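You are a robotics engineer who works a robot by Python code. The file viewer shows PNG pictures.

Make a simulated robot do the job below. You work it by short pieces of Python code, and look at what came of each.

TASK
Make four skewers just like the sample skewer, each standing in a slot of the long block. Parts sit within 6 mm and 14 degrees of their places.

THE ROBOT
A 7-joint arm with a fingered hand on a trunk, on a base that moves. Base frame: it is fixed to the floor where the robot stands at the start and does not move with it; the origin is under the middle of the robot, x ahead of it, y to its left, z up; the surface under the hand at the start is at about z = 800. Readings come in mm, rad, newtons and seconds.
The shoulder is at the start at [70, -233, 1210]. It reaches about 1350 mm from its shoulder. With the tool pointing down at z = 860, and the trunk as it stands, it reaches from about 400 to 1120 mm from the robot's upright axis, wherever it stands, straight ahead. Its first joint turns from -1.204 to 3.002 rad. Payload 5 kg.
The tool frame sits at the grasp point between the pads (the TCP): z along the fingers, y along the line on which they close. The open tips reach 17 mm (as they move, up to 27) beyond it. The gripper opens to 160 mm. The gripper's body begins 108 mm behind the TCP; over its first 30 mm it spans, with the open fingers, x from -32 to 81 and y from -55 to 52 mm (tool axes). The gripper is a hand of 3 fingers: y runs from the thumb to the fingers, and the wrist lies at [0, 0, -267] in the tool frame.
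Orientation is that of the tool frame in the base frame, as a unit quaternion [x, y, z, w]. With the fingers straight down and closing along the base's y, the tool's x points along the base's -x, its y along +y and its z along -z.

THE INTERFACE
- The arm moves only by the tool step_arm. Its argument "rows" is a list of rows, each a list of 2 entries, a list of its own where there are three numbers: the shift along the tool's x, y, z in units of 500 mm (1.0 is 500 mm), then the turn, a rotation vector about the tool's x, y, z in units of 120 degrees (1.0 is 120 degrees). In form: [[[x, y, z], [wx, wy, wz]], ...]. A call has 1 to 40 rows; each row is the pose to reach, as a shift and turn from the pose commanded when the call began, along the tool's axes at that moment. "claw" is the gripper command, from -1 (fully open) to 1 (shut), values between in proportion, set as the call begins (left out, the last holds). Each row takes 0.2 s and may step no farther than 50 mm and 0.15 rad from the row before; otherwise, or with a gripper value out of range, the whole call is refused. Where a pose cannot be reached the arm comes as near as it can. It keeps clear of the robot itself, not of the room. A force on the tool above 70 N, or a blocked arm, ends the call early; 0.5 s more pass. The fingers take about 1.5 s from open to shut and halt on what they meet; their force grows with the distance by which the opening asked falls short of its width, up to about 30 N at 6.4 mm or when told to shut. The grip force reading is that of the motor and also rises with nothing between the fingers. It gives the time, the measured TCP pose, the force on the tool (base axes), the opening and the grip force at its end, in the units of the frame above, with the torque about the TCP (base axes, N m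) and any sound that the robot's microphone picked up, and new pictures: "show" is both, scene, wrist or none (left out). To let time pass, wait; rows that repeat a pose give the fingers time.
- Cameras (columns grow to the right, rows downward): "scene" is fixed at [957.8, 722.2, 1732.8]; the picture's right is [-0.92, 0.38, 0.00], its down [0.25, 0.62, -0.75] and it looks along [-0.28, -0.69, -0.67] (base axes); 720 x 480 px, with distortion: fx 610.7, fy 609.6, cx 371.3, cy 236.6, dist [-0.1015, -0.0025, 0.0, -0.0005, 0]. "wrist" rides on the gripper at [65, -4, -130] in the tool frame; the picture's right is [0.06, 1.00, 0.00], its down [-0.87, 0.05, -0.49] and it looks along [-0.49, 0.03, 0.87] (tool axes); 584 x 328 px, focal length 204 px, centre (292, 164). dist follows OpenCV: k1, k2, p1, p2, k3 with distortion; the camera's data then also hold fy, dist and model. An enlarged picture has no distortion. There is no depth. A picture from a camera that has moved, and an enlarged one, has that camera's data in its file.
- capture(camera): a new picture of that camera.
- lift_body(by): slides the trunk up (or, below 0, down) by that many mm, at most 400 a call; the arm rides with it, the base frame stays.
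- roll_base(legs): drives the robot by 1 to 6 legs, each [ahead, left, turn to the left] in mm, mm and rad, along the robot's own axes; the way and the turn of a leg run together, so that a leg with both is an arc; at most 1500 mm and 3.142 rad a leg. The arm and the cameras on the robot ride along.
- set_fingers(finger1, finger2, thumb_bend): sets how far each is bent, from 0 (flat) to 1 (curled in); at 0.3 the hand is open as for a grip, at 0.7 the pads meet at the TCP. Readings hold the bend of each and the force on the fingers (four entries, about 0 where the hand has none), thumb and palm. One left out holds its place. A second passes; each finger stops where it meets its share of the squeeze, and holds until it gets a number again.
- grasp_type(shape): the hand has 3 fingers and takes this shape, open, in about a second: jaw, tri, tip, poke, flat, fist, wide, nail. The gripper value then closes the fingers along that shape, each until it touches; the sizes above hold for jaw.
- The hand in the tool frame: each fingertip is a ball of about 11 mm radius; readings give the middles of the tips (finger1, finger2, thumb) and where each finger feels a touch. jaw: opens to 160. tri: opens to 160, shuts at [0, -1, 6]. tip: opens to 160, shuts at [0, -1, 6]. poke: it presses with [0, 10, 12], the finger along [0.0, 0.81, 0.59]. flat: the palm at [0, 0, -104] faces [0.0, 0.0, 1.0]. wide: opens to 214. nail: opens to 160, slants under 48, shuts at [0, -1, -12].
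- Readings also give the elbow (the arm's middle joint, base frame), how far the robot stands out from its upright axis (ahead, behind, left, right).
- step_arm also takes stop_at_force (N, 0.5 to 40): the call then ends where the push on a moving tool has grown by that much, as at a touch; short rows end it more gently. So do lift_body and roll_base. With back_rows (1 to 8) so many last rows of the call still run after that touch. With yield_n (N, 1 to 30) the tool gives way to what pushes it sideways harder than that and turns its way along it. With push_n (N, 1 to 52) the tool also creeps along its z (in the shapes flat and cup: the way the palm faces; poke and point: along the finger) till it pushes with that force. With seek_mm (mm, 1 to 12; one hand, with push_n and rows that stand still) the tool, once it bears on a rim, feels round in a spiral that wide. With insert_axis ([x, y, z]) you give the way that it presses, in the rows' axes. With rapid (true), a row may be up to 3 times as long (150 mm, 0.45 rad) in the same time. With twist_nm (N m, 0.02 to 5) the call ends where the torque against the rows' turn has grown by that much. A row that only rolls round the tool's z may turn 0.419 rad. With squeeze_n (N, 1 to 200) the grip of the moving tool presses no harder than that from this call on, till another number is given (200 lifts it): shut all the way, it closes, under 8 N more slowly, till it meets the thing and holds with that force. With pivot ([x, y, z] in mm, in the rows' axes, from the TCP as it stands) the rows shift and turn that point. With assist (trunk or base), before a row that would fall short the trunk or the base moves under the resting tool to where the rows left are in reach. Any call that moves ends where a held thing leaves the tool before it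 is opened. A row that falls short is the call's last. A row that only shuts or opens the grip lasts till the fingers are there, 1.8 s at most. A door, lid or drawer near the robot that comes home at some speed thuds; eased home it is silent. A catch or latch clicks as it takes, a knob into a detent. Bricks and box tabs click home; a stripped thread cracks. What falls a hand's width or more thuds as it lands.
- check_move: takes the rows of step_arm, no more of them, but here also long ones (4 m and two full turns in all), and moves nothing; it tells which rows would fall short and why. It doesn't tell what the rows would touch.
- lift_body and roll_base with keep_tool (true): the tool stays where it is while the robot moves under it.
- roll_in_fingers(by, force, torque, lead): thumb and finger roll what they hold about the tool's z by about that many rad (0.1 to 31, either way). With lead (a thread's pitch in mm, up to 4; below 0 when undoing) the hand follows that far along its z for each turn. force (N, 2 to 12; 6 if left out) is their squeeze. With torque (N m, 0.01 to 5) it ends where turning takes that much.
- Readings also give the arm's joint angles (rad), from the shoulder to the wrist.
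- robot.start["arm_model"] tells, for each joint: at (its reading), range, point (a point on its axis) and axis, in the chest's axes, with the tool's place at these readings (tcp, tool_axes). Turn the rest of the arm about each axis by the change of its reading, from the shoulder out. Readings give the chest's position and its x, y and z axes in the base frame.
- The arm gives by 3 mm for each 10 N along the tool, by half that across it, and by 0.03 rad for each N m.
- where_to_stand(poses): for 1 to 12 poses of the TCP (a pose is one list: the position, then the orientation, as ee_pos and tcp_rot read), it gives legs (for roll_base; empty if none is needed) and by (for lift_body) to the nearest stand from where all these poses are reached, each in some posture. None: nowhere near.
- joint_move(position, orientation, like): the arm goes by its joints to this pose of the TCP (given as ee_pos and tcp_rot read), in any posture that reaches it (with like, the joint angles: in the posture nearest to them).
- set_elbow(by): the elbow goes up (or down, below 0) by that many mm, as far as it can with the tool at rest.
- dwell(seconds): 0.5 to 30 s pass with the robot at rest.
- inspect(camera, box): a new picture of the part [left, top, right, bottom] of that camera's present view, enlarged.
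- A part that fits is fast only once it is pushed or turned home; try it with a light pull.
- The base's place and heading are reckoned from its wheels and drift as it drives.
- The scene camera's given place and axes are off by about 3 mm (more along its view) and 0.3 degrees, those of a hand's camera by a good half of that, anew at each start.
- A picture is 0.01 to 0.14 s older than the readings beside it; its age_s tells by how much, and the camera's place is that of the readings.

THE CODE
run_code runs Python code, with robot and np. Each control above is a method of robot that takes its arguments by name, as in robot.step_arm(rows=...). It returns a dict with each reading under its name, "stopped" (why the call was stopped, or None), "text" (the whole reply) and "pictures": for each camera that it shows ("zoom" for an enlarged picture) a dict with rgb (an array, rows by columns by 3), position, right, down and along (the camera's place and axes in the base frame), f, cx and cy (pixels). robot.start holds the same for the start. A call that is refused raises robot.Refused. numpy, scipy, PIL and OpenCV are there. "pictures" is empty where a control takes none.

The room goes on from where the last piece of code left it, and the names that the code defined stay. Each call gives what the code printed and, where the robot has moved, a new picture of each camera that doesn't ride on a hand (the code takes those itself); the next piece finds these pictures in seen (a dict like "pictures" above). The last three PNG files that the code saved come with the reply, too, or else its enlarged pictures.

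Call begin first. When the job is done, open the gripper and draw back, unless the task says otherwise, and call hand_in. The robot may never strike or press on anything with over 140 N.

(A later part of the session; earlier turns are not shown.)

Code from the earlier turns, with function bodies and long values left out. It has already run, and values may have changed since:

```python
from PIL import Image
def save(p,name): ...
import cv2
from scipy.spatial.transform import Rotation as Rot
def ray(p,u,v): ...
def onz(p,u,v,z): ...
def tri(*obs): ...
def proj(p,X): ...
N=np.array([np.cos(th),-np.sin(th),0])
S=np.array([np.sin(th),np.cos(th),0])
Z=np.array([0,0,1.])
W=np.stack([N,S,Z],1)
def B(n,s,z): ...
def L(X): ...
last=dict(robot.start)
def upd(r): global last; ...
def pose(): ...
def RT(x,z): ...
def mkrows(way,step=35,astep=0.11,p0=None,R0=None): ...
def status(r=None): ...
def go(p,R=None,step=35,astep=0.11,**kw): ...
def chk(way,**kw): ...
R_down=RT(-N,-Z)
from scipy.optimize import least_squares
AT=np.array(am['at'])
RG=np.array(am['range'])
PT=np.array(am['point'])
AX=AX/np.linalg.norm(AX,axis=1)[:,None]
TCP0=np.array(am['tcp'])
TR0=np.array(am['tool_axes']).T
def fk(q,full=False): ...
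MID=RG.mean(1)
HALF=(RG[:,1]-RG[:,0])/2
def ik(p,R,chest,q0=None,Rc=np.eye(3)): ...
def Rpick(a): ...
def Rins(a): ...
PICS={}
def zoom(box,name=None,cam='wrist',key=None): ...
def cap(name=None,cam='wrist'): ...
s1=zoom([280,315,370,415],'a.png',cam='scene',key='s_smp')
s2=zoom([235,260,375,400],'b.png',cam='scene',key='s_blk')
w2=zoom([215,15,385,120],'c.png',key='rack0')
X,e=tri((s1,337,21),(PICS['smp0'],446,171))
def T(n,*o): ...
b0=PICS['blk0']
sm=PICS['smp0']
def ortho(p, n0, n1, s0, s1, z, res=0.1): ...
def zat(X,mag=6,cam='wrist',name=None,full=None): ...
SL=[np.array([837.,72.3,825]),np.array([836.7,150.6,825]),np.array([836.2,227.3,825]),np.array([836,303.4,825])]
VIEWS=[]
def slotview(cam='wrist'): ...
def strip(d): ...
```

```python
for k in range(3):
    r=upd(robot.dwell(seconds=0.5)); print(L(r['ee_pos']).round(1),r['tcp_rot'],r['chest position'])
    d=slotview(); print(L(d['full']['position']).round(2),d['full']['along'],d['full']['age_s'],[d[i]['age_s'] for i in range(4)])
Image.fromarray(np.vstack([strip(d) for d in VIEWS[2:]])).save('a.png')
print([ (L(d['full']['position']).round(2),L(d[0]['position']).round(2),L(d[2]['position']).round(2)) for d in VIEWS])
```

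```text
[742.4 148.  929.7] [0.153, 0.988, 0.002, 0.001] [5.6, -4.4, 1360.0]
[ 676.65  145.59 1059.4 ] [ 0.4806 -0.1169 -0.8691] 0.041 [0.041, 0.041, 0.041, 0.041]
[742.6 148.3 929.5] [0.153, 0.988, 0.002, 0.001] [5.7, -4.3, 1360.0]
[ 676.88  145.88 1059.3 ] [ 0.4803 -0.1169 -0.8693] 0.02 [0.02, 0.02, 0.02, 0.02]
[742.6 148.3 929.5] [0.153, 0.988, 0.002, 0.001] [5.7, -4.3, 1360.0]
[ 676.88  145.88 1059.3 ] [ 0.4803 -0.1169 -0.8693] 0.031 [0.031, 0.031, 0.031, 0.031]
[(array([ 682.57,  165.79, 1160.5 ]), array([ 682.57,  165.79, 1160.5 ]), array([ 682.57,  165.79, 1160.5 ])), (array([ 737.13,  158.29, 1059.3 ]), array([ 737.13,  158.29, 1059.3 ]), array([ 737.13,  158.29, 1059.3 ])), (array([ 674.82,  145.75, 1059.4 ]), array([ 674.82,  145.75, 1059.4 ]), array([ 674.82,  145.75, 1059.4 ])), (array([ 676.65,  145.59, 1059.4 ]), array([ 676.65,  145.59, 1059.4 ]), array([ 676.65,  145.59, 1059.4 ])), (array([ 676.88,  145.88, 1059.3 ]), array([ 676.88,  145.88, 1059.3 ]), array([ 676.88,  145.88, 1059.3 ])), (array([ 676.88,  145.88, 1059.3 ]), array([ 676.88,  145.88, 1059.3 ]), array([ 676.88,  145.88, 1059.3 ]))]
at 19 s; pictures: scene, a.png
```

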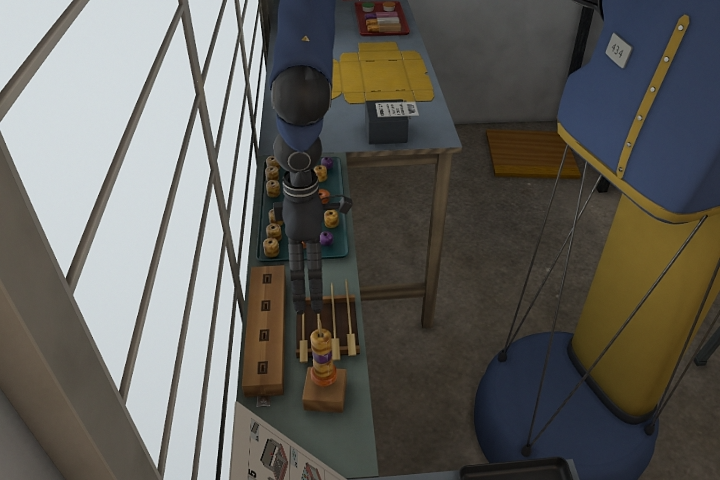

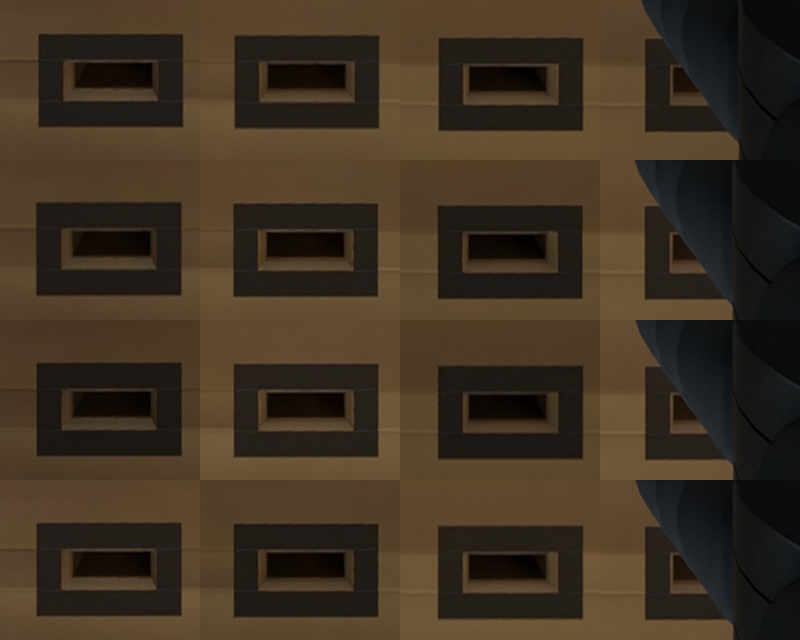

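```python
def settle(t=0.6):
    return upd(robot.dwell(seconds=t))
def perr(p,R):
    a,b=pose(); return np.linalg.norm(a-p),np.linalg.norm(Rot.from_matrix(b.T@R).as_rotvec())
def mv(p,R=None,fine=0,step=35,astep=0.11,quiet=False,**kw):
    if R is None: R=pose()[1]
    rows=mkrows([(p,R)],step,astep); assert len(rows)<=40,len(rows)
    r=upd(robot.step_arm(rows=rows,**kw))
    if r['stopped']: print('STOPPED',r['stopped']); status(); return r
    settle()
    for k in range(fine):
        e,a=perr(p,R)
        if e<0.4 and a<0.004: break
        if e>8: print('big error',e); break
        upd(robot.step_arm(rows=mkrows([(p,R)]))); settle(0.5)
    if not quiet: status()
    e,a=perr(p,R)
    if e>4 or a>0.03: print('POSE ERROR',round(e,1),round(a,3))
    return r
VIEWS=[VIEWS[-1]]
mv(B(800,185,930),R_down); slotview()
mv(B(760,170,1040),R_down); slotview()
def Rz(a): return Rot.from_rotvec(Z*np.radians(a)).as_matrix()
def Rs(a): return Rot.from_rotvec(S*np.radians(a)).as_matrix()
def Rn(a): return Rot.from_rotvec(N*np.radians(a)).as_matrix()
Rp=Rpick(0)
print(L(Rz(90)@R_down[:,0]))
mv(B(740,170,1040),Rz(45)@R_down); slotview()
mv(B(730,170,1040),Rp); slotview()
mv(B(740,190,930),Rp); slotview(); cap('b.png')
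Image.fromarray(np.vstack([strip(d) for d in VIEWS])).save('a.png')
```

```text
t 20.8 L [799.8 187.5 930.6] F [-0.2  0.3 -0.5] w 159.9 ff 0.1 J [1.803, 0.337, -2.091, 1.588, -1.131, 0.204, 1.538] stop None
t 22.6 L [ 759.5  168.5 1041.7] F [-0.4  0.2  0.2] w 159.9 ff 0.1 J [1.941, 0.405, -2.023, 1.752, -1.211, 0.274, 1.625] stop None
[-2.3334684e-16 -1.0000000e+00  0.0000000e+00]
t 25.1 L [ 739.4  170.5 1037. ] F [-0.4  0.1  0.2] w 159.9 ff 0.1 J [1.995, 0.38, -2.1, 1.805, -1.131, 0.291, 0.904] stop None
t 27.7 L [ 730.6  170.  1040.5] F [ 0.2 -0.8  0.5] w 159.9 ff 0.0 J [2.056, 0.349, -2.187, 1.834, -1.037, 0.323, 0.168] stop None
t 29.6 L [739.7 188.1 930.1] F [ 0.1 -0.3  0.1] w 159.9 ff 0.1 J [1.88, 0.312, -2.185, 1.749, -1.016, 0.194, 0.138] stop None
at 30 s; pictures: scene, b.png, a.png
```

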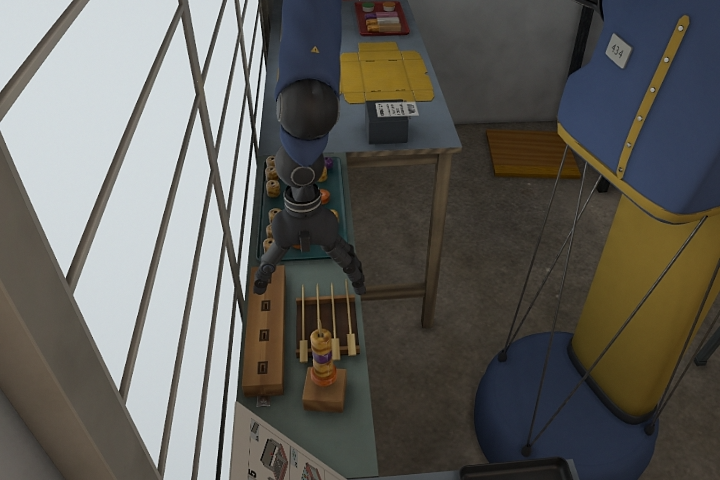

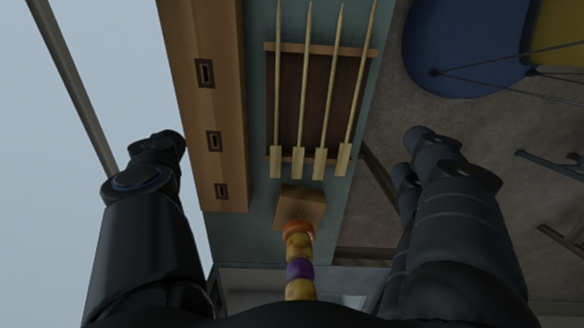

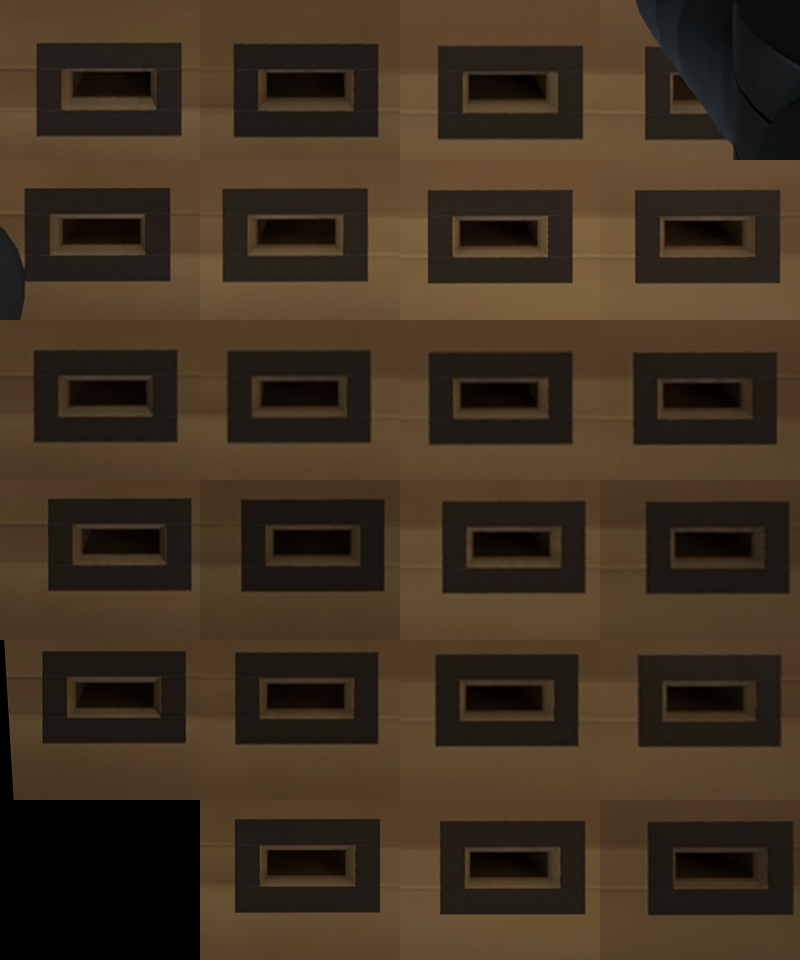

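```python
def find_frame(p,c,z=825,res=0.1):
    n0,s0=c[0]-18,c[1]-24
    im=ortho(p,n0,c[0]+18,s0,c[1]+24,z,res).astype(float)
    g=cv2.GaussianBlur(im[...,0],(0,0),1.5)
    # template: dark ring 28.8x18.5
    w,h=int(28.8/res),int(18.5/res)
    t=np.ones((h+40,w+40),np.float32);t[20:-20,20:-20]=0;t[20+52:-20-52,20+50:-20-50]=0.4
    m=cv2.matchTemplate(g.astype(np.float32),t,cv2.TM_CCOEFF_NORMED);_,sc_,_,(x,y)=cv2.minMaxLoc(m)
    x0,y0=x+20,y+20
    def edge(prof,i,sign):
        d=np.gradient(prof)*sign; a=max(i-12,1);seg=d[a:i+13];k=np.argmax(seg)+a
        ww=np.clip(d[k-4:k+5],0,None);return (ww*np.arange(k-4,k+5)).sum()/ww.sum()
    ph=g[y0+15:y0+h-15].mean(0);pv=g[:,x0+15:x0+w-15].mean(1)
    l,r_=edge(ph,x0,-1),edge(ph,x0+w,1);t_,b=edge(pv,y0,-1),edge(pv,y0+h,1)
    return np.array([n0+(t_+b)/2*res,s0+(l+r_)/2*res,z]),sc_,((r_-l)*res,(b-t_)*res)
OBS=[]
for vi,d in enumerate(VIEWS):
    for i in range(4):
        if d[i] is None: continue
        try: c,sc_,sz=find_frame(d[i],SL[i])
        except Exception as e: continue
        print(vi,i,c.round(2),round(sc_,2),np.round(sz,2))
        if sc_>0.7 and not(vi==0 and i==3): OBS.append((vi,i,d[i],proj(d[i],W@c)))
def corr(p,x):
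    Rc=np.stack([p['right'],p['down'],p['along']],1)
    R2=Rc@Rot.from_rotvec(x[3:6]).as_matrix()
    q=dict(p);q['position']=p['position']+Rc@x[:3];q['right'],q['down'],q['along']=R2.T
    return q
def res(x):
    out=[]
    for vi,i,p,uv in OBS:
        X=W@np.r_[x[6+2*i:8+2*i],x[14]]
        q=corr(p,x[:6]); out+=list((proj(q,X)-uv)/p['f']*np.linalg.norm(X-p['position']))
    return np.r_[out,x[:3]/2,x[3:6]/0.004]
x0=np.r_[np.zeros(6),np.array(SL)[:,:2].ravel(),825]
s=least_squares(res,x0,x_scale=np.r_[1,1,1,.003,.003,.003,np.ones(9)]);print(s.x.round(4))
for o,e in zip(OBS,s.fun[:-6].reshape(-1,2)): print(o[0],o[1],e.round(2))
```

```text
0 0 [838.8   74.01 825.  ] 0.82 [28.98 18.62]
0 1 [838.7  151.71 825.  ] 0.83 [28.89 18.61]
0 2 [838.6  229.29 825.  ] 0.82 [28.98 18.62]
code16:13: RuntimeWarning: invalid value encountered in scalar divide
  ww=np.clip(d[k-4:k+5],0,None);return (ww*np.arange(k-4,k+5)).sum()/ww.sum()
0 3 [838.58    nan 825.  ] 0.37 [  nan 18.57]
1 0 [835.86  71.71 825.  ] 0.78 [29.07 18.64]
1 1 [835.62 149.53 825.  ] 0.83 [29.02 18.62]
1 2 [835.43 227.25 825.  ] 0.82 [28.92 18.6 ]
1 3 [835.23 304.83 825.  ] 0.82 [28.95 18.6 ]
2 0 [836.12  73.33 825.  ] 0.83 [28.69 18.39]
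2 1 [835.98 150.33 825.  ] 0.83 [28.68 18.4 ]
2 2 [835.79 227.34 825.  ] 0.82 [28.69 18.4 ]
2 3 [835.62 304.33 825.  ] 0.82 [28.69 18.39]
3 0 [833.83  76.16 825.  ] 0.83 [28.65 18.4 ]
3 1 [833.7  153.08 825.  ] 0.83 [28.6  18.39]
3 2 [833.56 229.99 825.  ] 0.82 [28.61 18.34]
3 3 [833.44 306.85 825.  ] 0.82 [28.67 18.34]
4 0 [832.35  75.02 825.  ] 0.84 [28.64 18.37]
4 1 [832.26 151.85 825.  ] 0.84 [28.56 18.34]
4 2 [832.17 228.59 825.  ] 0.82 [28.57 18.33]
4 3 [832.09 305.21 825.  ] 0.82 [28.58 18.36]
5 1 [833.77 152.   825.  ] 0.84 [28.99 18.67]
5 2 [833.65 229.75 825.  ] 0.82 [29.02 18.66]
5 3 [833.55 307.44 825.  ] 0.81 [29.06 18.65]
[-6.937000e-01 -2.312000e-01 -2.124000e-01  1.100000e-03 -2.300000e-03
  2.000000e-04  8.305326e+02  7.552400e+01  8.304940e+02  1.499103e+02
  8.304073e+02  2.240850e+02  8.303338e+02  2.982354e+02  8.361031e+02]
0 0 [-0.55 -0.08]
0 1 [-0.17 -0.02]
0 2 [0.19 0.01]
1 0 [-0.13 -0.04]
1 1 [0.04 0.13]
1 2 [0.15 0.19]
1 3 [0.46 0.31]
2 0 [ 0.89 -0.32]
2 1 [ 0.71 -0.26]
2 2 [ 0.39 -0.22]
2 3 [ 0.14 -0.19]
3 0 [-0.9  0. ]
3 1 [-0.93 -0.04]
3 2 [-1.05 -0.17]
3 3 [-1.12 -0.23]
4 0 [0.13 0.41]
4 1 [0.14 0.29]
4 2 [0.2  0.13]
4 3 [0.27 0.12]
5 1 [ 0.27 -0.19]
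5 2 [ 0.3  -0.08]
5 3 [0.36 0.06]
at 30 s; pictures: none, as the robot has not moved
```

```python
XC=s.x[:6].copy()
SL=[np.r_[s.x[6+2*i:8+2*i],s.x[14]] for i in range(4)]
def C(p): return corr(p,XC)
A1=zat(B(715,180,820),1.9,name='a.png')
A2=zat(B(720,345,880),2.2,name='b.png')
mv(B(720,170,930),R_down)
A3=zat(B(715,180,820),2.0,name='c.png')
A4=zat(B(720,345,880),2.2)
```

```text
t 33.6 L [720.4 171.1 930.4] F [ 0.7  0.5 -0.4] w 159.9 ff 0.2 J [1.766, 0.403, -1.99, 1.792, -1.204, 0.099, 1.676] stop None
at 34 s; pictures: scene, a.png, b.png, c.png
```

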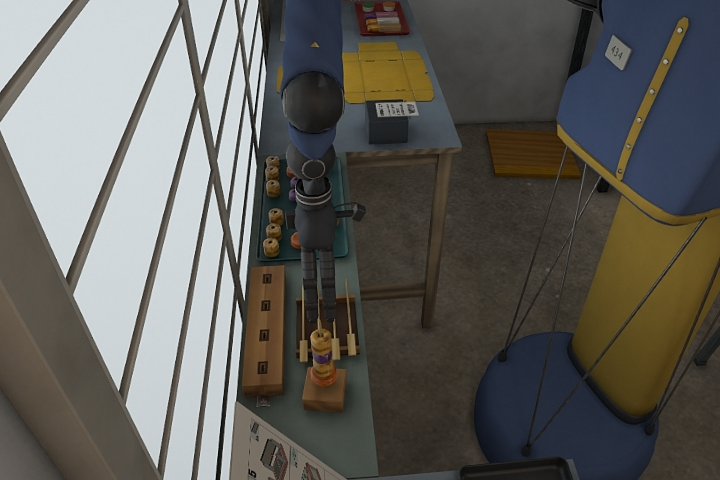

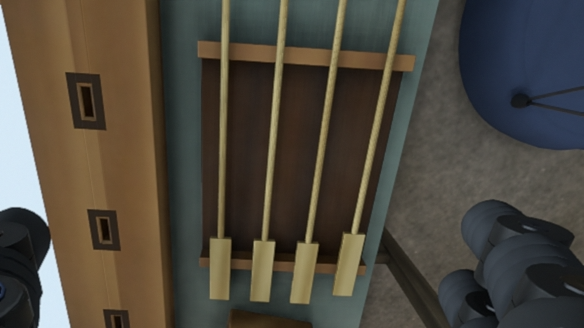

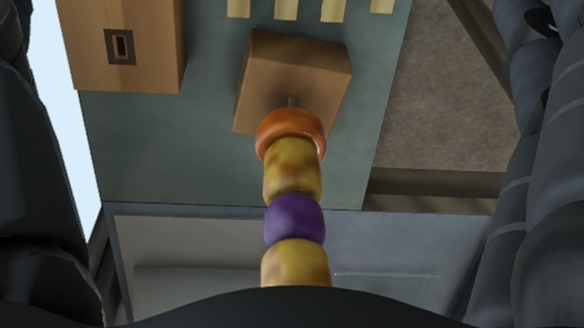

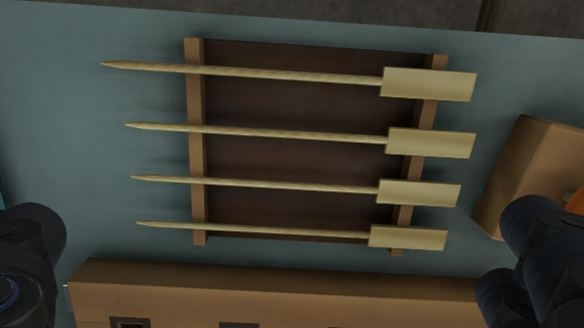

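```python
a1,a3,w2c=C(A1),C(A3),C(w2)
T('pad0 win/tip',(a1,210,238),(a3,368,246),(w2c,383,295));T('pad0 rob/tip',(a1,231,238),(a3,371,225),(w2c,387,267));T('pad0 win/end',(a1,210,299),(a3,443,250),(w2c,476,301));T('pad0 rob/end',(a1,229,299),(a3,447,230),(w2c,481,273))
T('pad3 win/tip',(a1,343,234),(a3,380,96),(w2c,395,99));T('pad3 rob/tip',(a1,364,235),(a3,384,67),(w2c,399,63));T('pad3 win/end',(a1,333,294),(a3,471,101),(w2c,502,106));T('pad3 rob/end',(a1,352,295),(a3,476,73),(w2c,507,70))
T('rail tip win',(a1,197,41),(a3,193,245),(w2c,169,295));T('rail tip rob',(a1,414,55),(a3,184,38),(w2c,166,28))
T('plate win',(a1,202,62),(a3,208,237));T('plate rob',(a1,402,73),(a3,204,39))
ims=[ortho(p,650,800,60,300,821,0.3) for p in (a1,a3)]
Image.fromarray(np.vstack(ims)).save('a.png'); save(A4,'b.png')
```

```text
pad0 win/tip [765.9 232.3 819.7] [0.5, 0.8, 1.0]
pad0 rob/tip [751.7 232.3 818. ] [0.4, 0.6, 0.8]
pad0 win/end [765.9 282.2 819.5] [0.4, 0.7, 1.0]
pad0 rob/end [751.6 281.5 819.2] [0.4, 0.5, 0.5]
pad3 win/tip [675.8 224.3 818.6] [0.6, 0.6, 0.6]
pad3 rob/tip [661.6 223.8 819.3] [0.7, 0.6, 0.6]
pad3 win/end [675.1 274.4 817.6] [0.8, 0.7, 0.8]
pad3 rob/end [661.2 272.7 819.4] [0.2, 0.4, 0.5]
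rail tip win [774.1 117.5 815.4] [0.8, 0.4, 0.9]
rail tip rob [654.3 117.4 813.5] [0.4, 0.3, 0.4]
plate win [771.9 127.2 806.4] [1.2, 1.2]
plate rob [654.1 126.5 800.9] [0.7, 0.7]
at 34 s; pictures: a.png, b.png
```

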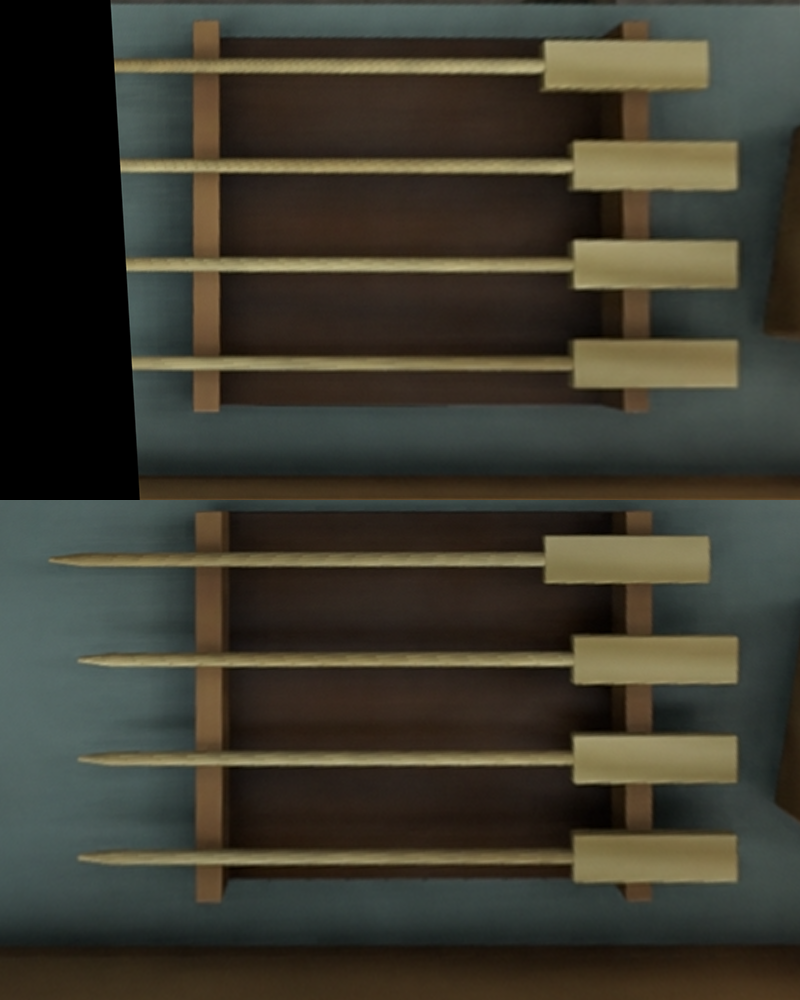

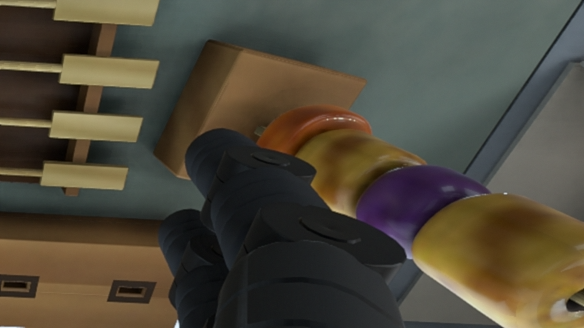

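```python
def claw(w): return float(np.clip(1-w/80,-1,1))
def grip(w,n=3,**kw):
    r=upd(robot.step_arm(rows=[[[0,0,0],[0,0,0]]]*n,claw=claw(w),**kw)); print('w',r['width'],'ff',r['finger_force'],r['fingertips'],r['finger forces'],r['stopped']); return r
grip(9)
mv(B(700,150,900),Rp)
print(last['fingertips'],last['width'])
zat(B(700,150,950),4,cam='scene',name='a.png')
f=cap('b.png')
zat(B(700,150,894),3,name='c.png');
```

```text
w 7.7 ff 0.0 [[15.2, 14.0, 6.6], [-15.2, 14.1, 5.7], [-0.1, -15.6, 4.8]] [0.1, 0.0, 0.0, 0.0, 0.0, 0.0] None
t 41.1 L [700.1 150.4 901. ] F [ 0.8 -0.5 -0.2] w 7.8 ff 0.0 J [1.847, 0.375, -2.183, 1.868, -1.018, 0.099, 0.176] stop None
[[15.5, 14.9, 5.7], [-15.3, 15.2, 6.2], [-0.1, -15.6, 4.8]] 7.8
at 41 s; pictures: scene, a.png, b.png, c.png
```

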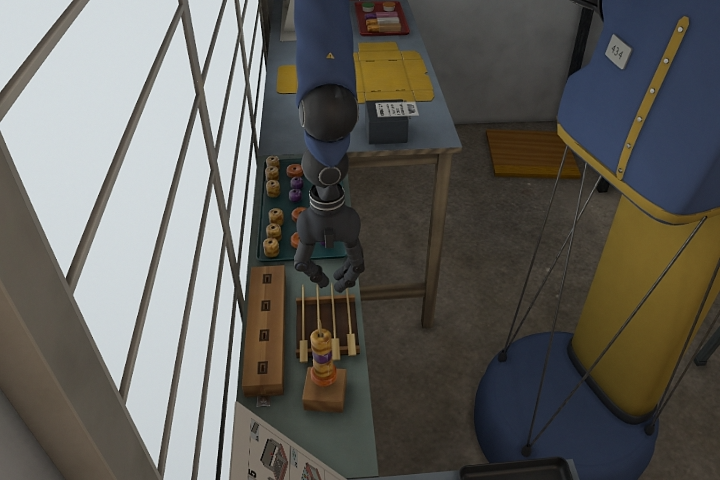

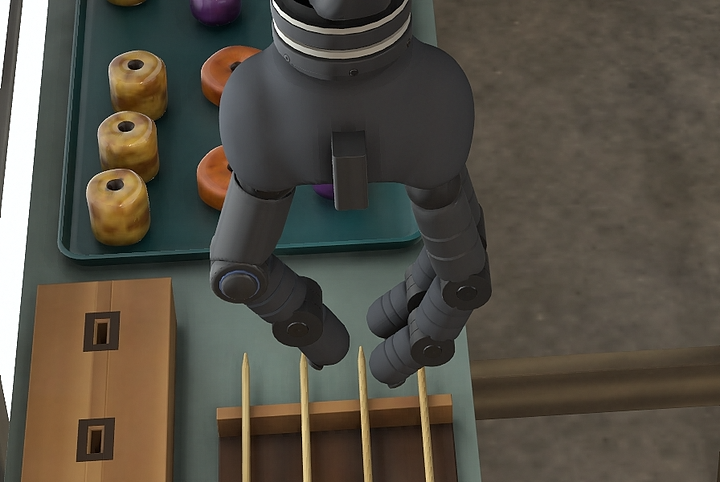

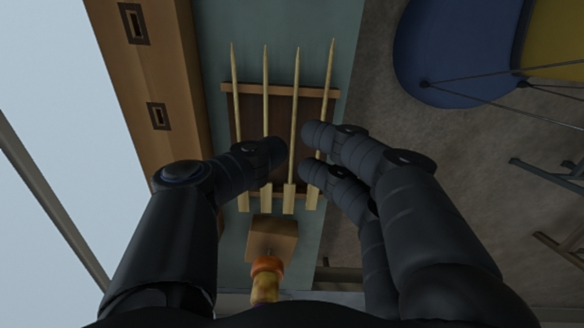

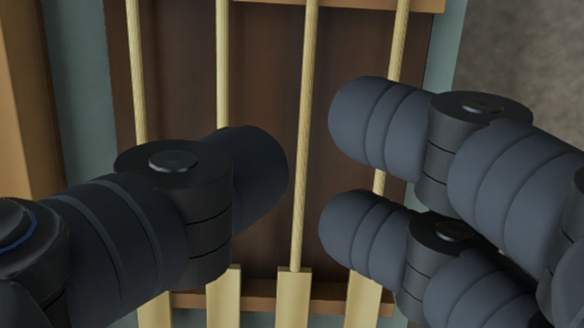

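```python
ch=np.array(last['chest position']);print(ch)
Ri=Rins(0)
qn=np.array(last['joint angles'])
for dz in (-150,0,150):
  for k,(p,R) in {'i0':(B(825,75,885),Ri),'i2':(B(825,224,885),Ri),'i3':(B(825,298,885),Rz(28)@Ri),'i2h':(B(825,224,940),Ri)}.items():
    for q0 in (np.array([1.2,0.7,-1.7,1.95,-0.87,-1.44,-2.0]),np.array([0.1,0.23,-0.57,1.71,0.8,-0.78,1.7])):
        q,e,m=ik(p,R,ch+[0,0,dz],q0)
        print(dz,k,q.round(2),round(e,2),round(m,2),L(fk(q,True)[2][3]+ch+[0,0,dz]).round())
print(L(Rz(28)@Ri[:,2]))
for sl in (75,150,224):
    chk([(B(700,150,960),Rp),(B(720,sl,960),Ri),(B(825,sl,940),Ri),(B(825,sl,885),Ri)])
```

```text
[   6.8   -4.2 1357.9]
-150 i0 [ 1.37  0.64 -1.91  2.1  -0.82 -1.96 -1.96] 0.0 0.04 [ 670. -352. 1108.]
-150 i0 [ 0.1   0.09 -0.52  2.09  0.94 -0.46  1.22] 0.0 0.42 [ 234. -207.  655.]
-150 i2 [ 1.32  0.41 -1.82  1.91 -0.7  -1.96 -2.15] 0.0 0.04 [ 684. -224. 1072.]
-150 i2 [ 0.22 -0.08 -0.67  1.88  1.07 -0.35  1.15] 0.0 0.32 [266. -89. 673.]
-150 i3 [ 1.82  0.03 -2.51  1.92 -0.98 -1.6  -1.2 ] 0.0 0.06 [ 664.  -26. 1321.]
-150 i3 [ 0.36  0.27 -0.84  1.94  0.65 -0.6   1.7 ] 0.0 0.58 [ 388. -254.  708.]
-150 i2h [ 1.32  0.44 -1.71  1.97 -0.69 -1.96 -2.26] 0.0 0.04 [ 685. -241. 1079.]
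-150 i2h [ 0.27 -0.11 -0.66  1.94  1.11 -0.41  1.04] 0.0 0.29 [283. -65. 682.]
0 i0 [ 1.31  0.49 -2.14  1.87 -0.83 -1.98 -1.68] 0.0 0.02 [ 676. -277. 1212.]
0 i0 [ 0.01  0.14 -0.54  1.87  0.88 -0.25  1.48] 0.0 0.54 [ 195. -245.  802.]
0 i2 [ 1.26  0.29 -2.03  1.69 -0.74 -1.94 -1.87] 0.0 0.07 [ 671. -163. 1179.]
0 i2 [ 0.15 -0.03 -0.68  1.66  1.01 -0.19  1.42] 0.0 0.37 [ 236. -127.  810.]
0 i3 [ 1.54 -0.06 -2.57  1.65 -1.32 -1.7  -0.83] 0.02 0.0 [ 656.   21. 1312.]
0 i3 [ 0.25  0.25 -0.82  1.73  0.6  -0.32  1.78] 0.0 0.65 [ 327. -257.  833.]
0 i2h [ 1.29  0.33 -1.96  1.78 -0.72 -1.96 -1.97] 0.0 0.05 [ 678. -187. 1199.]
0 i2h [ 0.17 -0.04 -0.68  1.75  1.03 -0.25  1.33] 0.0 0.36 [ 245. -118.  813.]
150 i0 [ 1.18  0.33 -2.29  1.57 -0.86 -1.93 -1.44] 0.0 0.07 [ 655. -196. 1284.]
150 i0 [-0.01  0.12 -0.54  1.57  0.85 -0.03  1.69] 0.0 0.52 [ 182. -237.  950.]
150 i2 [ 1.15  0.13 -2.2   1.38 -0.81 -1.86 -1.58] 0.0 0.15 [ 632.  -89. 1261.]
150 i2 [ 0.14 -0.05 -0.68  1.35  0.98  0.    1.67] 0.0 0.36 [ 227. -122.  959.]
150 i3 [ 1.24 -0.1  -2.57  1.3  -1.47 -1.79 -0.68] 5.85 0.0 [ 609.   32. 1301.]
150 i3 [ 0.19  0.18 -0.79  1.43  0.57 -0.04  1.86] 0.0 0.58 [ 290. -228.  969.]
150 i2h [ 1.19  0.19 -2.13  1.51 -0.78 -1.9  -1.69] 0.0 0.11 [ 650. -118. 1288.]
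150 i2h [ 0.13 -0.03 -0.68  1.48  0.98 -0.07  1.58] 0.0 0.37 [ 228. -129.  958.]
[0.88294759 0.46947156 0.        ]
would fall short: row 6, 7, 8, 9, 10, 11 (row 6: joint 3, 5 at its end (1 is at the shoulder); short by 8.0 mm and 0.192 rad; another posture of the arm reaches the last pose; with assist the robot looks for a place from which the rows are in reach)
fingertips at the last pose, as now bent (base frame): [[810.0, -192.0, 900.0], [810.0, -192.0, 870.0], [819.0, -162.0, 885.0]]
would fall short: row 6, 7, 8, 9, 10, 11 (row 6: joint 3, 5 at its end (1 is at the shoulder); short by 2.0 mm and 0.14 rad; another posture of the arm reaches the last pose; with assist the robot looks for a place from which the rows are in reach)
fingertips at the last pose, as now bent (base frame): [[833.0, -120.0, 900.0], [833.0, -121.0, 870.0], [841.0, -91.0, 885.0]]
would fall short: row 6, 7, 8, 9, 10, 11 (row 6: joint 2, 3, 5 at its end (1 is at the shoulder); short by 5.0 mm and 0.122 rad; another posture of the arm reaches the last pose; with assist the robot looks for a place from which the rows are in reach)
fingertips at the last pose, as now bent (base frame): [[855.0, -50.0, 900.0], [855.0, -50.0, 870.0], [864.0, -20.0, 884.0]]
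at 41 s; pictures: scene
```

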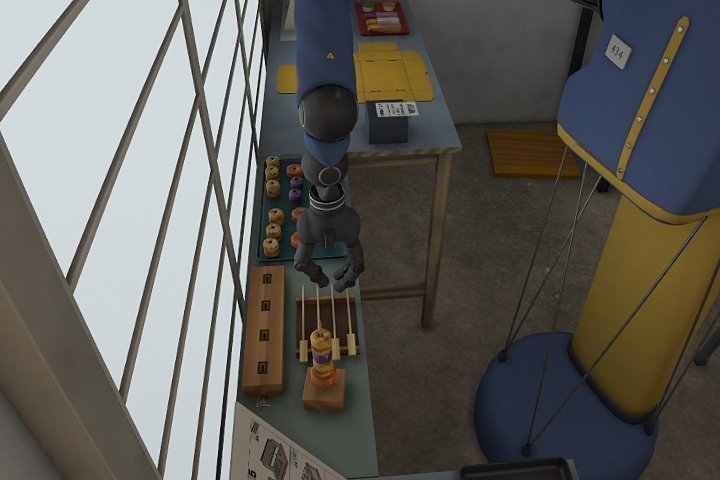

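```python
import time
def ik_fix(p,R,chest,j,val,q0):
    pl=np.array(p)-chest
    idx=[i for i in range(7) if i!=j]
    def f(x):
        q=np.insert(x,j,val);a,b=fk(q)
        return np.r_[(a-pl)/5,Rot.from_matrix(R.T@b).as_rotvec()*60]
    s=least_squares(f,np.clip(q0[idx],RG[idx,0]+.01,RG[idx,1]-.01),bounds=(RG[idx,0],RG[idx,1]),max_nfev=40)
    q=np.insert(s.x,j,val)
    return q,np.linalg.norm(s.fun),float(np.min(np.minimum(q-RG[:,0],RG[:,1]-q)))
rng=np.random.default_rng(0)
t0=time.time()
for dz in (150,):
  for k,(p,R) in {'pick':(B(700,200,811),Rp),'pickup':(B(680,150,950),Rp),'ins':(B(825,150,885),Ri),'down':(B(825,150,1030),R_down)}.items():
    print(dz,k)
    for j1 in (-0.2,0.1,0.4,0.7,1.0,1.3,1.6):
        sols=[]
        for j5,j6,j7 in ((-1,0,0),(0.8,0,1.5),(0,-1.3,-1),(0.5,1.3,0),(0.5,-1.4,2)):
            q,e,m=ik_fix(p,R,ch+[0,0,dz],0,j1,np.array([j1,0.2,-0.5-j1*0.9,1.5,j5,j6,j7]))
            if e<0.3 and not any(np.abs(q-s_).max()<0.05 for s_ in sols):
                sols.append(q);print('   ',q.round(2),round(m,2),L(fk(q,True)[2][3]+ch+[0,0,dz]).round())
print(time.time()-t0)
```

```text
150 pick
    [ 1.    0.36 -1.4   1.43 -1.44 -0.51 -0.27] 0.03 [ 625. -216. 1226.]
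    [ 1.3   0.33 -1.9   1.49 -1.13 -0.22 -0.11] 0.34 [ 680. -183. 1355.]
    [ 1.6   0.13 -2.46  1.55 -0.68  0.05  0.17] 0.11 [ 688.  -73. 1499.]
150 pickup
    [ 1.3   0.49 -1.62  1.76 -1.43 -0.26 -0.01] 0.03 [ 680. -270. 1374.]
    [ 1.6   0.41 -2.07  1.8  -1.09 -0.08  0.1 ] 0.38 [ 701. -225. 1510.]
150 ins
    [ 0.1   0.09 -0.7   1.46  0.99 -0.07  1.72] 0.48 [ 230. -198.  955.]
    [ 0.4   0.29 -1.29  1.38  1.4  -0.44  1.96] 0.07 [ 392. -251. 1010.]
150 down
    [ 1.6   0.44 -1.89  1.51 -1.27  0.05  1.38] 0.2 [ 701. -238. 1516.]
8.560253620147705
at 41 s; pictures: none, as the robot has not moved
```

```python
def trace(q0,q1,chest,n=11):
    for t in np.linspace(0,1,n):
        a,b,pts=fk(q0+(q1-q0)*t,True);a=a+chest
        print('tcp',L(a).round(),'tip',L(a+b@[125,0,6]).round(),'pad',L(a+b@[-78,0,6]).round(),'elb',L(pts[3]+chest).round(),'wr',L(pts[4]+chest).round(),'z',L(b[:,2]).round(2))
for dz in (0,150):
    c=ch+[0,0,dz]
    qa,e,m=ik(B(680,130,960),Rp,c,np.array([1.6,0.4,-2,1.8,-1,0,0.1]));print(qa.round(2),e,m)
    qb,e,m=ik(B(740,130,980),Ri,c,np.array([0.1,0.09,-0.7,1.46,0.99,-0.07,1.72]));print(qb.round(2),e,m)
    trace(qa,qb,c)
```

```text
[ 1.88  0.46 -2.1   1.96 -1.11  0.12  0.19] 0.0006307374911281079 0.3598248704434919
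[-0.03  0.01 -0.64  2.07  1.   -0.27  1.18] 0.0009297966498926417 0.411975015980851
tcp [680. 130. 960.] tip [680.   5. 954.] pad [680. 208. 954.] elb [ 680. -256. 1504.] wr [ 669.  128. 1320.] z [-0.  0. -1.]
tcp [570. 270. 923.] tip [565. 152. 883.] pad [572. 347. 939.] elb [ 699. -224. 1413.] wr [ 628.  169. 1264.] z [-0.18  0.27 -0.94]
tcp [458. 392. 940.] tip [432. 288. 874.] pad [471. 461. 974.] elb [ 700. -197. 1317.] wr [ 585.  201. 1219.] z [-0.36  0.53 -0.77]
tcp [ 371.  487. 1006.] tip [314. 406. 929.] pad [ 402.  544. 1049.] elb [ 684. -177. 1219.] wr [ 543.  223. 1182.] z [-0.48  0.73 -0.49]
tcp [ 333.  549. 1101.] tip [ 242.  495. 1034.] pad [ 385.  592. 1142.] elb [ 649. -163. 1124.] wr [ 507.  237. 1154.] z [-0.47  0.87 -0.15]
tcp [ 354.  575. 1199.] tip [ 238.  548. 1161.] pad [ 424.  601. 1224.] elb [ 597. -155. 1035.] wr [ 477.  243. 1129.] z [-0.32  0.93  0.18]
tcp [ 431.  561. 1267.] tip [ 306.  558. 1274.] pad [ 508.  572. 1267.] elb [ 529. -152.  957.] wr [ 454.  240. 1105.] z [-0.05  0.9   0.43]
tcp [ 540.  506. 1283.] tip [ 428.  520. 1337.] pad [ 613.  505. 1254.] elb [ 448. -154.  891.] wr [ 437.  229. 1077.] z [0.31 0.78 0.54]
tcp [ 651.  412. 1233.] tip [ 572.  433. 1328.] pad [ 707.  405. 1179.] elb [ 355. -160.  842.] wr [ 423.  209. 1044.] z [0.65 0.58 0.48]
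tcp [ 727.  283. 1125.] tip [ 691.  299. 1243.] pad [ 759.  277. 1053.] elb [ 255. -169.  810.] wr [ 406.  179. 1003.] z [0.91 0.31 0.28]
tcp [740. 130. 980.] tip [ 746.  130. 1105.] pad [746. 130. 902.] elb [ 150. -180.  798.] wr [382. 140. 957.] z [1. 0. 0.]
[ 1.61  0.45 -2.06  1.84 -1.1  -0.08  0.09] 0.0007112976140754515 0.3668489171498237
[-0.08  0.05 -0.63  1.82  0.94 -0.09  1.45] 0.0006337072343154998 0.4526664468076031
tcp [680. 130. 960.] tip [680.   5. 954.] pad [680. 208. 954.] elb [ 700. -248. 1516.] wr [ 688.  131. 1321.] z [-0.  0. -1.]
tcp [581. 271. 937.] tip [560. 154. 899.] pad [592. 347. 952.] elb [ 696. -225. 1432.] wr [ 646.  168. 1277.] z [-0.16  0.29 -0.94]
tcp [491. 396. 961.] tip [440. 297. 903.] pad [519. 463. 990.] elb [ 678. -208. 1347.] wr [ 605.  198. 1240.] z [-0.3   0.55 -0.78]
tcp [ 431.  496. 1022.] tip [347. 424. 963.] pad [ 479.  549. 1053.] elb [ 646. -195. 1265.] wr [ 567.  220. 1209.] z [-0.36  0.77 -0.53]
tcp [ 415.  565. 1101.] tip [ 304.  523. 1061.] pad [ 481.  599. 1124.] elb [ 600. -186. 1188.] wr [ 533.  234. 1182.] z [-0.31  0.92 -0.24]
tcp [ 447.  595. 1176.] tip [ 322.  583. 1170.] pad [ 523.  612. 1179.] elb [ 543. -183. 1118.] wr [ 505.  240. 1157.] z [-0.15  0.99  0.04]
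tcp [ 518.  583. 1223.] tip [ 399.  594. 1260.] pad [ 593.  586. 1202.] elb [ 474. -183. 1058.] wr [ 481.  237. 1129.] z [0.11 0.96 0.24]
tcp [ 609.  527. 1226.] tip [ 514.  552. 1303.] pad [ 673.  520. 1181.] elb [ 396. -187. 1009.] wr [ 460.  225. 1098.] z [0.42 0.84 0.34]
tcp [ 694.  429. 1180.] tip [ 634.  455. 1286.] pad [ 739.  419. 1117.] elb [ 311. -193.  974.] wr [ 439.  204. 1061.] z [0.71 0.63 0.31]
tcp [ 745.  293. 1092.] tip [ 722.  310. 1213.] pad [ 769.  286. 1017.] elb [ 220. -202.  953.] wr [ 413.  172. 1018.] z [0.92 0.34 0.18]
tcp [740. 130. 980.] tip [ 746.  130. 1105.] pad [746. 130. 902.] elb [ 127. -211.  948.] wr [379. 131. 972.] z [ 1.  0. -0.]
at 41 s; pictures: none, as the robot has not moved
```

```python
def fkj(q):
    R=np.eye(3);t=np.zeros(3);pts=[];axs=[]
    for i in range(7):
        pts.append(R@PT[i]+t);axs.append(R@AX[i])
        k=AX[i];a=q[i]-AT[i];K=np.array([[0,-k[2],k[1]],[k[2],0,-k[0]],[-k[1],k[0],0]])
        Ri=np.eye(3)+np.sin(a)*K+(1-np.cos(a))*K@K
        t=t+R@(PT[i]-Ri@PT[i]);R=R@Ri
    p=R@TCP0+t;axs=np.array(axs);pts=np.array(pts)
    return p,R@TR0,np.vstack([np.cross(axs,p-pts).T/300,axs.T]),pts
def ikf(p,R,chest,q,Rc=np.eye(3),it=25):
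    pl=Rc.T@(p-chest);Rl=Rc.T@R;q=q.copy()
    for _ in range(it):
        a,b,J,pts=fkj(q)
        e=np.r_[(pl-a)/300,Rot.from_matrix(Rl@b.T).as_rotvec()]
        Jp=J.T@np.linalg.inv(J@J.T+1e-4*np.eye(6))
        u=(q-MID)/HALF
        dq=Jp@e+(np.eye(7)-Jp@J)@(-0.25*u**7/HALF)
        q=np.clip(q+np.clip(dq,-.25,.25),RG[:,0],RG[:,1])
    a,b,J,pts=fkj(q)
    err=np.linalg.norm(np.r_[(pl-a),Rot.from_matrix(Rl@b.T).as_rotvec()*300])
    return q,err,float(np.min(np.minimum(q-RG[:,0],RG[:,1]-q))),Rc@pts[3]+chest
qd=np.array([1.5,0.5,-1.9,1.4,-1.1,0,1.0]);qi=np.array([1.1,0.4,-1.8,1.4,-0.8,-1.5,-1.8])
PP={'pick':(B(668,200,811),Rp,qd-[0,0,0,0,0,0,1]),'up':(B(700,150,950),Rp,qd-[0,0,0,0,0,0,1]),'i0':(B(825,75,885),Ri,qi),'i0h':(B(780,75,960),Ri,qi),'i2':(B(825,224,885),Ri,qi),'i3':(B(825,298,885),Rz(28)@Ri,qi),
'trayF':(B(840,-400,815),R_down,qd),'trayN':(B(680,-60,815),R_down,qd),'t0':(B(830,75,1040),R_down,qd),'t3':(B(830,298,1040),R_down,qd)}
print(list(PP))
for dn in (-100,-200,-300):
  for ds in (0,150,300):
    for hd in (0,-0.3):
      for dz in (-100,50):
        c=ch+dn*N+ds*S+dz*Z;Rc=Rot.from_rotvec([0,0,hd]).as_matrix()
        out=[];j6=[]
        for k,(p,R,q0) in PP.items():
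            q,e,m,el=ikf(p,R,c,q0,Rc);out.append(round(m,2) if e<3 else -1)
            if k[0]=='i': j6.append(round(q[5],2))
        print(dn,ds,hd,dz,out,j6)
```

```text
['pick', 'up', 'i0', 'i0h', 'i2', 'i3', 'trayF', 'trayN', 't0', 't3']
-100 0 0 -100 [0.33, 0.3, 0.23, 0.15, 0.24, -1, 0.22, 0.27, 0.25, 0.24] [np.float64(-1.78), np.float64(-1.86), np.float64(-1.77), np.float64(-1.43)]
-100 0 0 50 [0.35, 0.32, 0.24, 0.13, 0.3, -1, 0.37, 0.34, 0.27, 0.26] [np.float64(-1.76), np.float64(-1.88), np.float64(-1.7), np.float64(-1.46)]
-100 0 -0.3 -100 [0.32, 0.33, 0.3, 0.29, 0.33, -1, 0.27, 0.32, 0.27, -1] [np.float64(-1.62), np.float64(-1.72), np.float64(-1.6), np.float64(-1.26)]
-100 0 -0.3 50 [0.32, 0.33, 0.07, 0.28, 0.18, -1, 0.35, 0.35, 0.28, -1] [np.float64(-1.59), np.float64(-1.73), np.float64(-1.54), np.float64(-1.17)]
-100 150 0 -100 [0.31, 0.26, 0.18, 0.18, 0.23, -1, 0.21, 0.23, 0.21, 0.25] [np.float64(-1.78), np.float64(-1.82), np.float64(-1.78), np.float64(-1.63)]
-100 150 0 50 [0.36, 0.3, 0.08, 0.1, 0.23, -1, 0.39, 0.35, 0.25, 0.28] [np.float64(-1.81), np.float64(-1.9), np.float64(-1.76), np.float64(-1.64)]
-100 150 -0.3 -100 [0.34, 0.32, 0.04, 0.27, 0.3, -1, 0.26, 0.3, 0.27, 0.26] [np.float64(-1.61), np.float64(-1.69), np.float64(-1.62), np.float64(-1.42)]
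-100 150 -0.3 50 [0.36, 0.33, -1, 0.11, 0.07, -1, 0.37, 0.35, 0.28, 0.26] [np.float64(-1.61), np.float64(-1.75), np.float64(-1.59), np.float64(-1.45)]
-100 300 0 -100 [0.27, 0.2, -1, -1, 0.18, -1, 0.21, 0.17, 0.15, 0.23] [np.float64(-1.84), np.float64(-1.85), np.float64(-1.78), np.float64(-1.94)]
-100 300 0 50 [0.36, 0.27, -1, -1, 0.08, -1, 0.41, 0.37, 0.21, 0.26] [np.float64(-1.87), np.float64(-1.95), np.float64(-1.81), np.float64(-1.97)]
-100 300 -0.3 -100 [0.33, 0.29, -1, -1, 0.04, -1, 0.24, 0.27, 0.24, 0.27] [np.float64(-1.63), np.float64(-1.7), np.float64(-1.61), np.float64(-1.72)]
-100 300 -0.3 50 [0.37, 0.32, -1, -1, -1, -1, 0.18, 0.36, 0.27, 0.29] [np.float64(-1.65), np.float64(-1.8), np.float64(-1.62), np.float64(-1.7)]
-200 0 0 -100 [0.31, 0.28, 0.12, 0.38, 0.34, 0.01, 0.23, 0.28, 0.21, -1] [np.float64(-1.52), np.float64(-1.63), np.float64(-1.51), np.float64(-1.05)]
-200 0 0 50 [0.35, 0.31, -1, 0.18, 0.16, 0.02, 0.36, 0.34, 0.24, -1] [np.float64(-1.51), np.float64(-1.64), np.float64(-1.47), np.float64(-0.97)]
-200 0 -0.3 -100 [0.29, 0.29, 0.09, 0.26, 0.26, 0.09, 0.24, 0.31, 0.03, -1] [np.float64(-1.39), np.float64(-1.46), np.float64(-1.37), np.float64(-0.93)]
-200 0 -0.3 50 [0.26, 0.29, -1, 0.06, 0.09, 0.1, 0.22, 0.34, 0.2, -1] [np.float64(-1.39), np.float64(-1.48), np.float64(-1.33), np.float64(-0.8)]
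-200 150 0 -100 [0.3, 0.26, -1, 0.0, 0.12, -1, 0.22, 0.25, 0.19, 0.2] [np.float64(-1.5), np.float64(-1.59), np.float64(-1.52), np.float64(-0.55)]
-200 150 0 50 [0.36, 0.3, -1, -1, -1, -1, 0.39, 0.35, 0.24, 0.23] [np.float64(-1.52), np.float64(-1.66), np.float64(-1.51), np.float64(-1.46)]
-200 150 -0.3 -100 [0.32, 0.3, -1, -1, 0.08, 0.02, -1, 0.3, 0.21, -1] [np.float64(-1.39), np.float64(-1.43), np.float64(-1.39), np.float64(-0.83)]
-200 150 -0.3 50 [0.35, 0.32, -1, -1, -1, -1, -1, 0.35, 0.23, -1] [np.float64(-1.41), np.float64(-1.49), np.float64(-1.39), np.float64(-0.73)]
-200 300 0 -100 [0.28, 0.21, -1, -1, -1, -1, -1, 0.21, 0.15, 0.2] [np.float64(-1.54), np.float64(-1.63), np.float64(-1.5), np.float64(-1.79)]
-200 300 0 50 [0.37, 0.28, -1, -1, -1, -1, -1, 0.37, 0.21, 0.24] [np.float64(-1.53), np.float64(-1.73), np.float64(-1.52), np.float64(-1.66)]
-200 300 -0.3 -100 [0.32, 0.28, -1, -1, -1, -1, -1, 0.28, 0.19, 0.18] [np.float64(-1.4), np.float64(-1.42), np.float64(-1.39), np.float64(-1.52)]
-200 300 -0.3 50 [0.38, 0.32, -1, -1, -1, -1, -1, 0.36, 0.23, 0.23] [np.float64(-1.44), np.float64(-1.49), np.float64(-1.41), np.float64(-1.48)]
-300 0 0 -100 [0.28, 0.24, -1, 0.05, 0.2, 0.14, -1, 0.27, -1, -1] [np.float64(-1.33), np.float64(-1.38), np.float64(-1.3), np.float64(-0.84)]
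-300 0 0 50 [0.33, 0.28, -1, -1, 0.11, 0.16, -1, 0.34, -1, -1] [np.float64(-1.32), np.float64(-1.42), np.float64(-1.27), np.float64(-0.74)]
-300 0 -0.3 -100 [0.1, 0.14, 0.09, 0.13, 0.23, 0.2, -1, 0.28, -1, -1] [np.float64(-1.21), np.float64(-1.28), np.float64(-1.17), np.float64(-0.69)]
-300 0 -0.3 50 [-1, 0.11, 0.03, 0.01, 0.16, 0.21, -1, 0.31, -1, -1] [np.float64(-1.15), np.float64(-1.29), np.float64(-1.07), np.float64(-0.5)]
-300 150 0 -100 [0.3, 0.24, -1, -1, -1, 0.02, -1, 0.26, -1, -1] [np.float64(-1.23), np.float64(-1.38), np.float64(-1.33), np.float64(-0.73)]
-300 150 0 50 [0.36, 0.3, -1, -1, -1, 0.06, -1, 0.35, 0.21, -1] [np.float64(-1.22), np.float64(-1.43), np.float64(-1.32), np.float64(-0.66)]
-300 150 -0.3 -100 [0.29, 0.25, 0.01, -1, 0.09, 0.15, -1, 0.28, -1, -1] [np.float64(-1.16), np.float64(-1.25), np.float64(-1.21), np.float64(-0.64)]
-300 150 -0.3 50 [0.33, 0.29, 0.02, -1, 0.03, 0.14, -1, 0.33, -1, -1] [np.float64(-1.09), np.float64(-1.26), np.float64(-1.15), np.float64(-0.52)]
-300 300 0 -100 [0.29, 0.21, -1, -1, -1, -1, -1, 0.24, -1, -1] [np.float64(-2.01), np.float64(-1.47), np.float64(-1.22), np.float64(-1.42)]
-300 300 0 50 [0.38, 0.29, -1, -1, -1, -1, -1, 0.36, 0.18, 0.07] [np.float64(-1.31), np.float64(-1.32), np.float64(-1.22), np.float64(-1.45)]
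-300 300 -0.3 -100 [0.31, 0.26, 0.09, 0.05, 0.01, 0.06, -1, 0.27, -1, -1] [np.float64(-0.95), np.float64(-1.03), np.float64(-1.15), np.float64(-0.51)]
-300 300 -0.3 50 [0.37, 0.31, 0.11, 0.02, 0.02, 0.08, -1, 0.34, -1, -1] [np.float64(-0.89), np.float64(-0.99), np.float64(-1.09), np.float64(-0.42)]
at 41 s; pictures: none, as the robot has not moved
```

```python
r=upd(robot.lift_body(by=100)); settle(); status()
ch=np.array(last['chest position']);print(ch)
PA=B(690,120,1010);PB=B(720,120,1010)
qa,e,m,_=ikf(PA,Rp,ch,np.array([1.7,0.45,-2.05,1.85,-1.1,0,0.1]));print(qa.round(2),e,m)
qb,e,m,_=ikf(PB,Ri,ch,np.array([-0.08,0.05,-0.63,1.82,0.94,-0.09,1.45]));print(qb.round(2),e,m)
K=8
def cost(x):
    Q=np.vstack([qa,x.reshape(K-1,7),qb]);out=[(np.diff(Q,axis=0)).ravel()]
    for k in range(1,K):
        a,b,J,pts=fkj(Q[k]);t=k/K
        out.append((a+ch-(PA+(PB-PA)*t)-np.sin(np.pi*t)*B(-50,30,40))/60)
        out.append(3*np.clip(np.abs(Q[k]-MID)-(HALF-0.25),0,None))
    return np.concatenate(out)
x0=np.linspace(qa,qb,K+1)[1:-1].ravel()
so=least_squares(cost,x0,max_nfev=60)
QP=np.vstack([qa,so.x.reshape(K-1,7),qb])
for k,q in enumerate(QP):
    a,b,J,pts=fkj(q);a=a+ch
    print(q.round(2),'tcp',L(a).round(),'tip',L(a+b@[125,0,6]).round(),'pad',L(a+b@[-78,0,6]).round(),'elb',L(pts[3]+ch).round(),'wr',L(pts[4]+ch).round(),'z',L(b[:,2]).round(2))
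```

```text
t 43.5 L [700.4 151.2 999.6] F [-0.1  0.1 -0.2] w 7.8 ff 0.0 J [1.854, 0.37, -2.192, 1.868, -1.009, 0.103, 0.18] stop None
[   8.6   -4.6 1458.3]
[ 1.78  0.48 -2.07  1.92 -1.12  0.04  0.13] 0.0006750746540893298 0.3426573199109302
[-0.1   0.05 -0.65  2.    0.97 -0.17  1.3 ] 0.0005668737478868913 0.45069762772704136
[ 1.78  0.48 -2.07  1.92 -1.12  0.04  0.13] tcp [ 690.  120. 1010.] tip [ 690.   -5. 1004.] pad [ 690.  198. 1004.] elb [ 692. -266. 1552.] wr [ 686.  119. 1371.] z [-0.  0. -1.]
[ 1.6   0.78 -1.86  2.   -0.9   0.06  0.28] tcp [ 675.  132. 1025.] tip [628.  27. 976.] pad [ 702.  202. 1046.] elb [ 657. -422. 1464.] wr [ 710.  -15. 1352.] z [-0.11  0.41 -0.91]
[ 1.33  0.97 -1.66  2.06 -0.63  0.06  0.43] tcp [ 662.  142. 1038.] tip [578.  76. 973.] pad [ 714.  190. 1071.] elb [ 595. -519. 1379.] wr [ 693. -114. 1290.] z [-0.1   0.71 -0.7 ]
[ 1.03  1.06 -1.47  2.1  -0.34  0.05  0.57] tcp [ 655.  148. 1047.] tip [546. 126. 990.] pad [ 723.  171. 1078.] elb [ 535. -570. 1310.] wr [ 651. -171. 1214.] z [ 0.    0.89 -0.46]
[ 0.71  1.07 -1.3   2.12 -0.04  0.02  0.72] tcp [ 655.  151. 1050.] tip [ 536.  170. 1018.] pad [ 731.  148. 1067.] elb [ 480. -590. 1243.] wr [ 595. -195. 1133.] z [ 0.16  0.96 -0.23]
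[ 0.4   0.98 -1.13  2.12  0.26 -0.01  0.86] tcp [ 663.  149. 1047.] tip [ 550.  202. 1056.] pad [ 737.  124. 1041.] elb [ 418. -583. 1158.] wr [ 525. -185. 1052.] z [ 0.38  0.92 -0.02]
[ 0.13  0.78 -0.96  2.09  0.54 -0.06  1.01] tcp [ 678.  142. 1038.] tip [ 594.  213. 1099.] pad [ 736.  106. 1002.] elb [ 328. -530. 1047.] wr [ 443. -125.  981.] z [0.66 0.74 0.14]
[-0.04  0.44 -0.81  2.05  0.78 -0.11  1.16] tcp [ 698.  132. 1025.] tip [ 662.  185. 1133.] pad [729. 103. 960.] elb [ 212. -404.  942.] wr [374. -11. 956.] z [0.9  0.4  0.17]
[-0.1   0.05 -0.65  2.    0.97 -0.17  1.3 ] tcp [ 720.  120. 1010.] tip [ 726.  120. 1135.] pad [726. 120. 932.] elb [ 119. -213.  898.] wr [360. 124. 995.] z [ 1.  0. -0.]
at 44 s; pictures: scene
```

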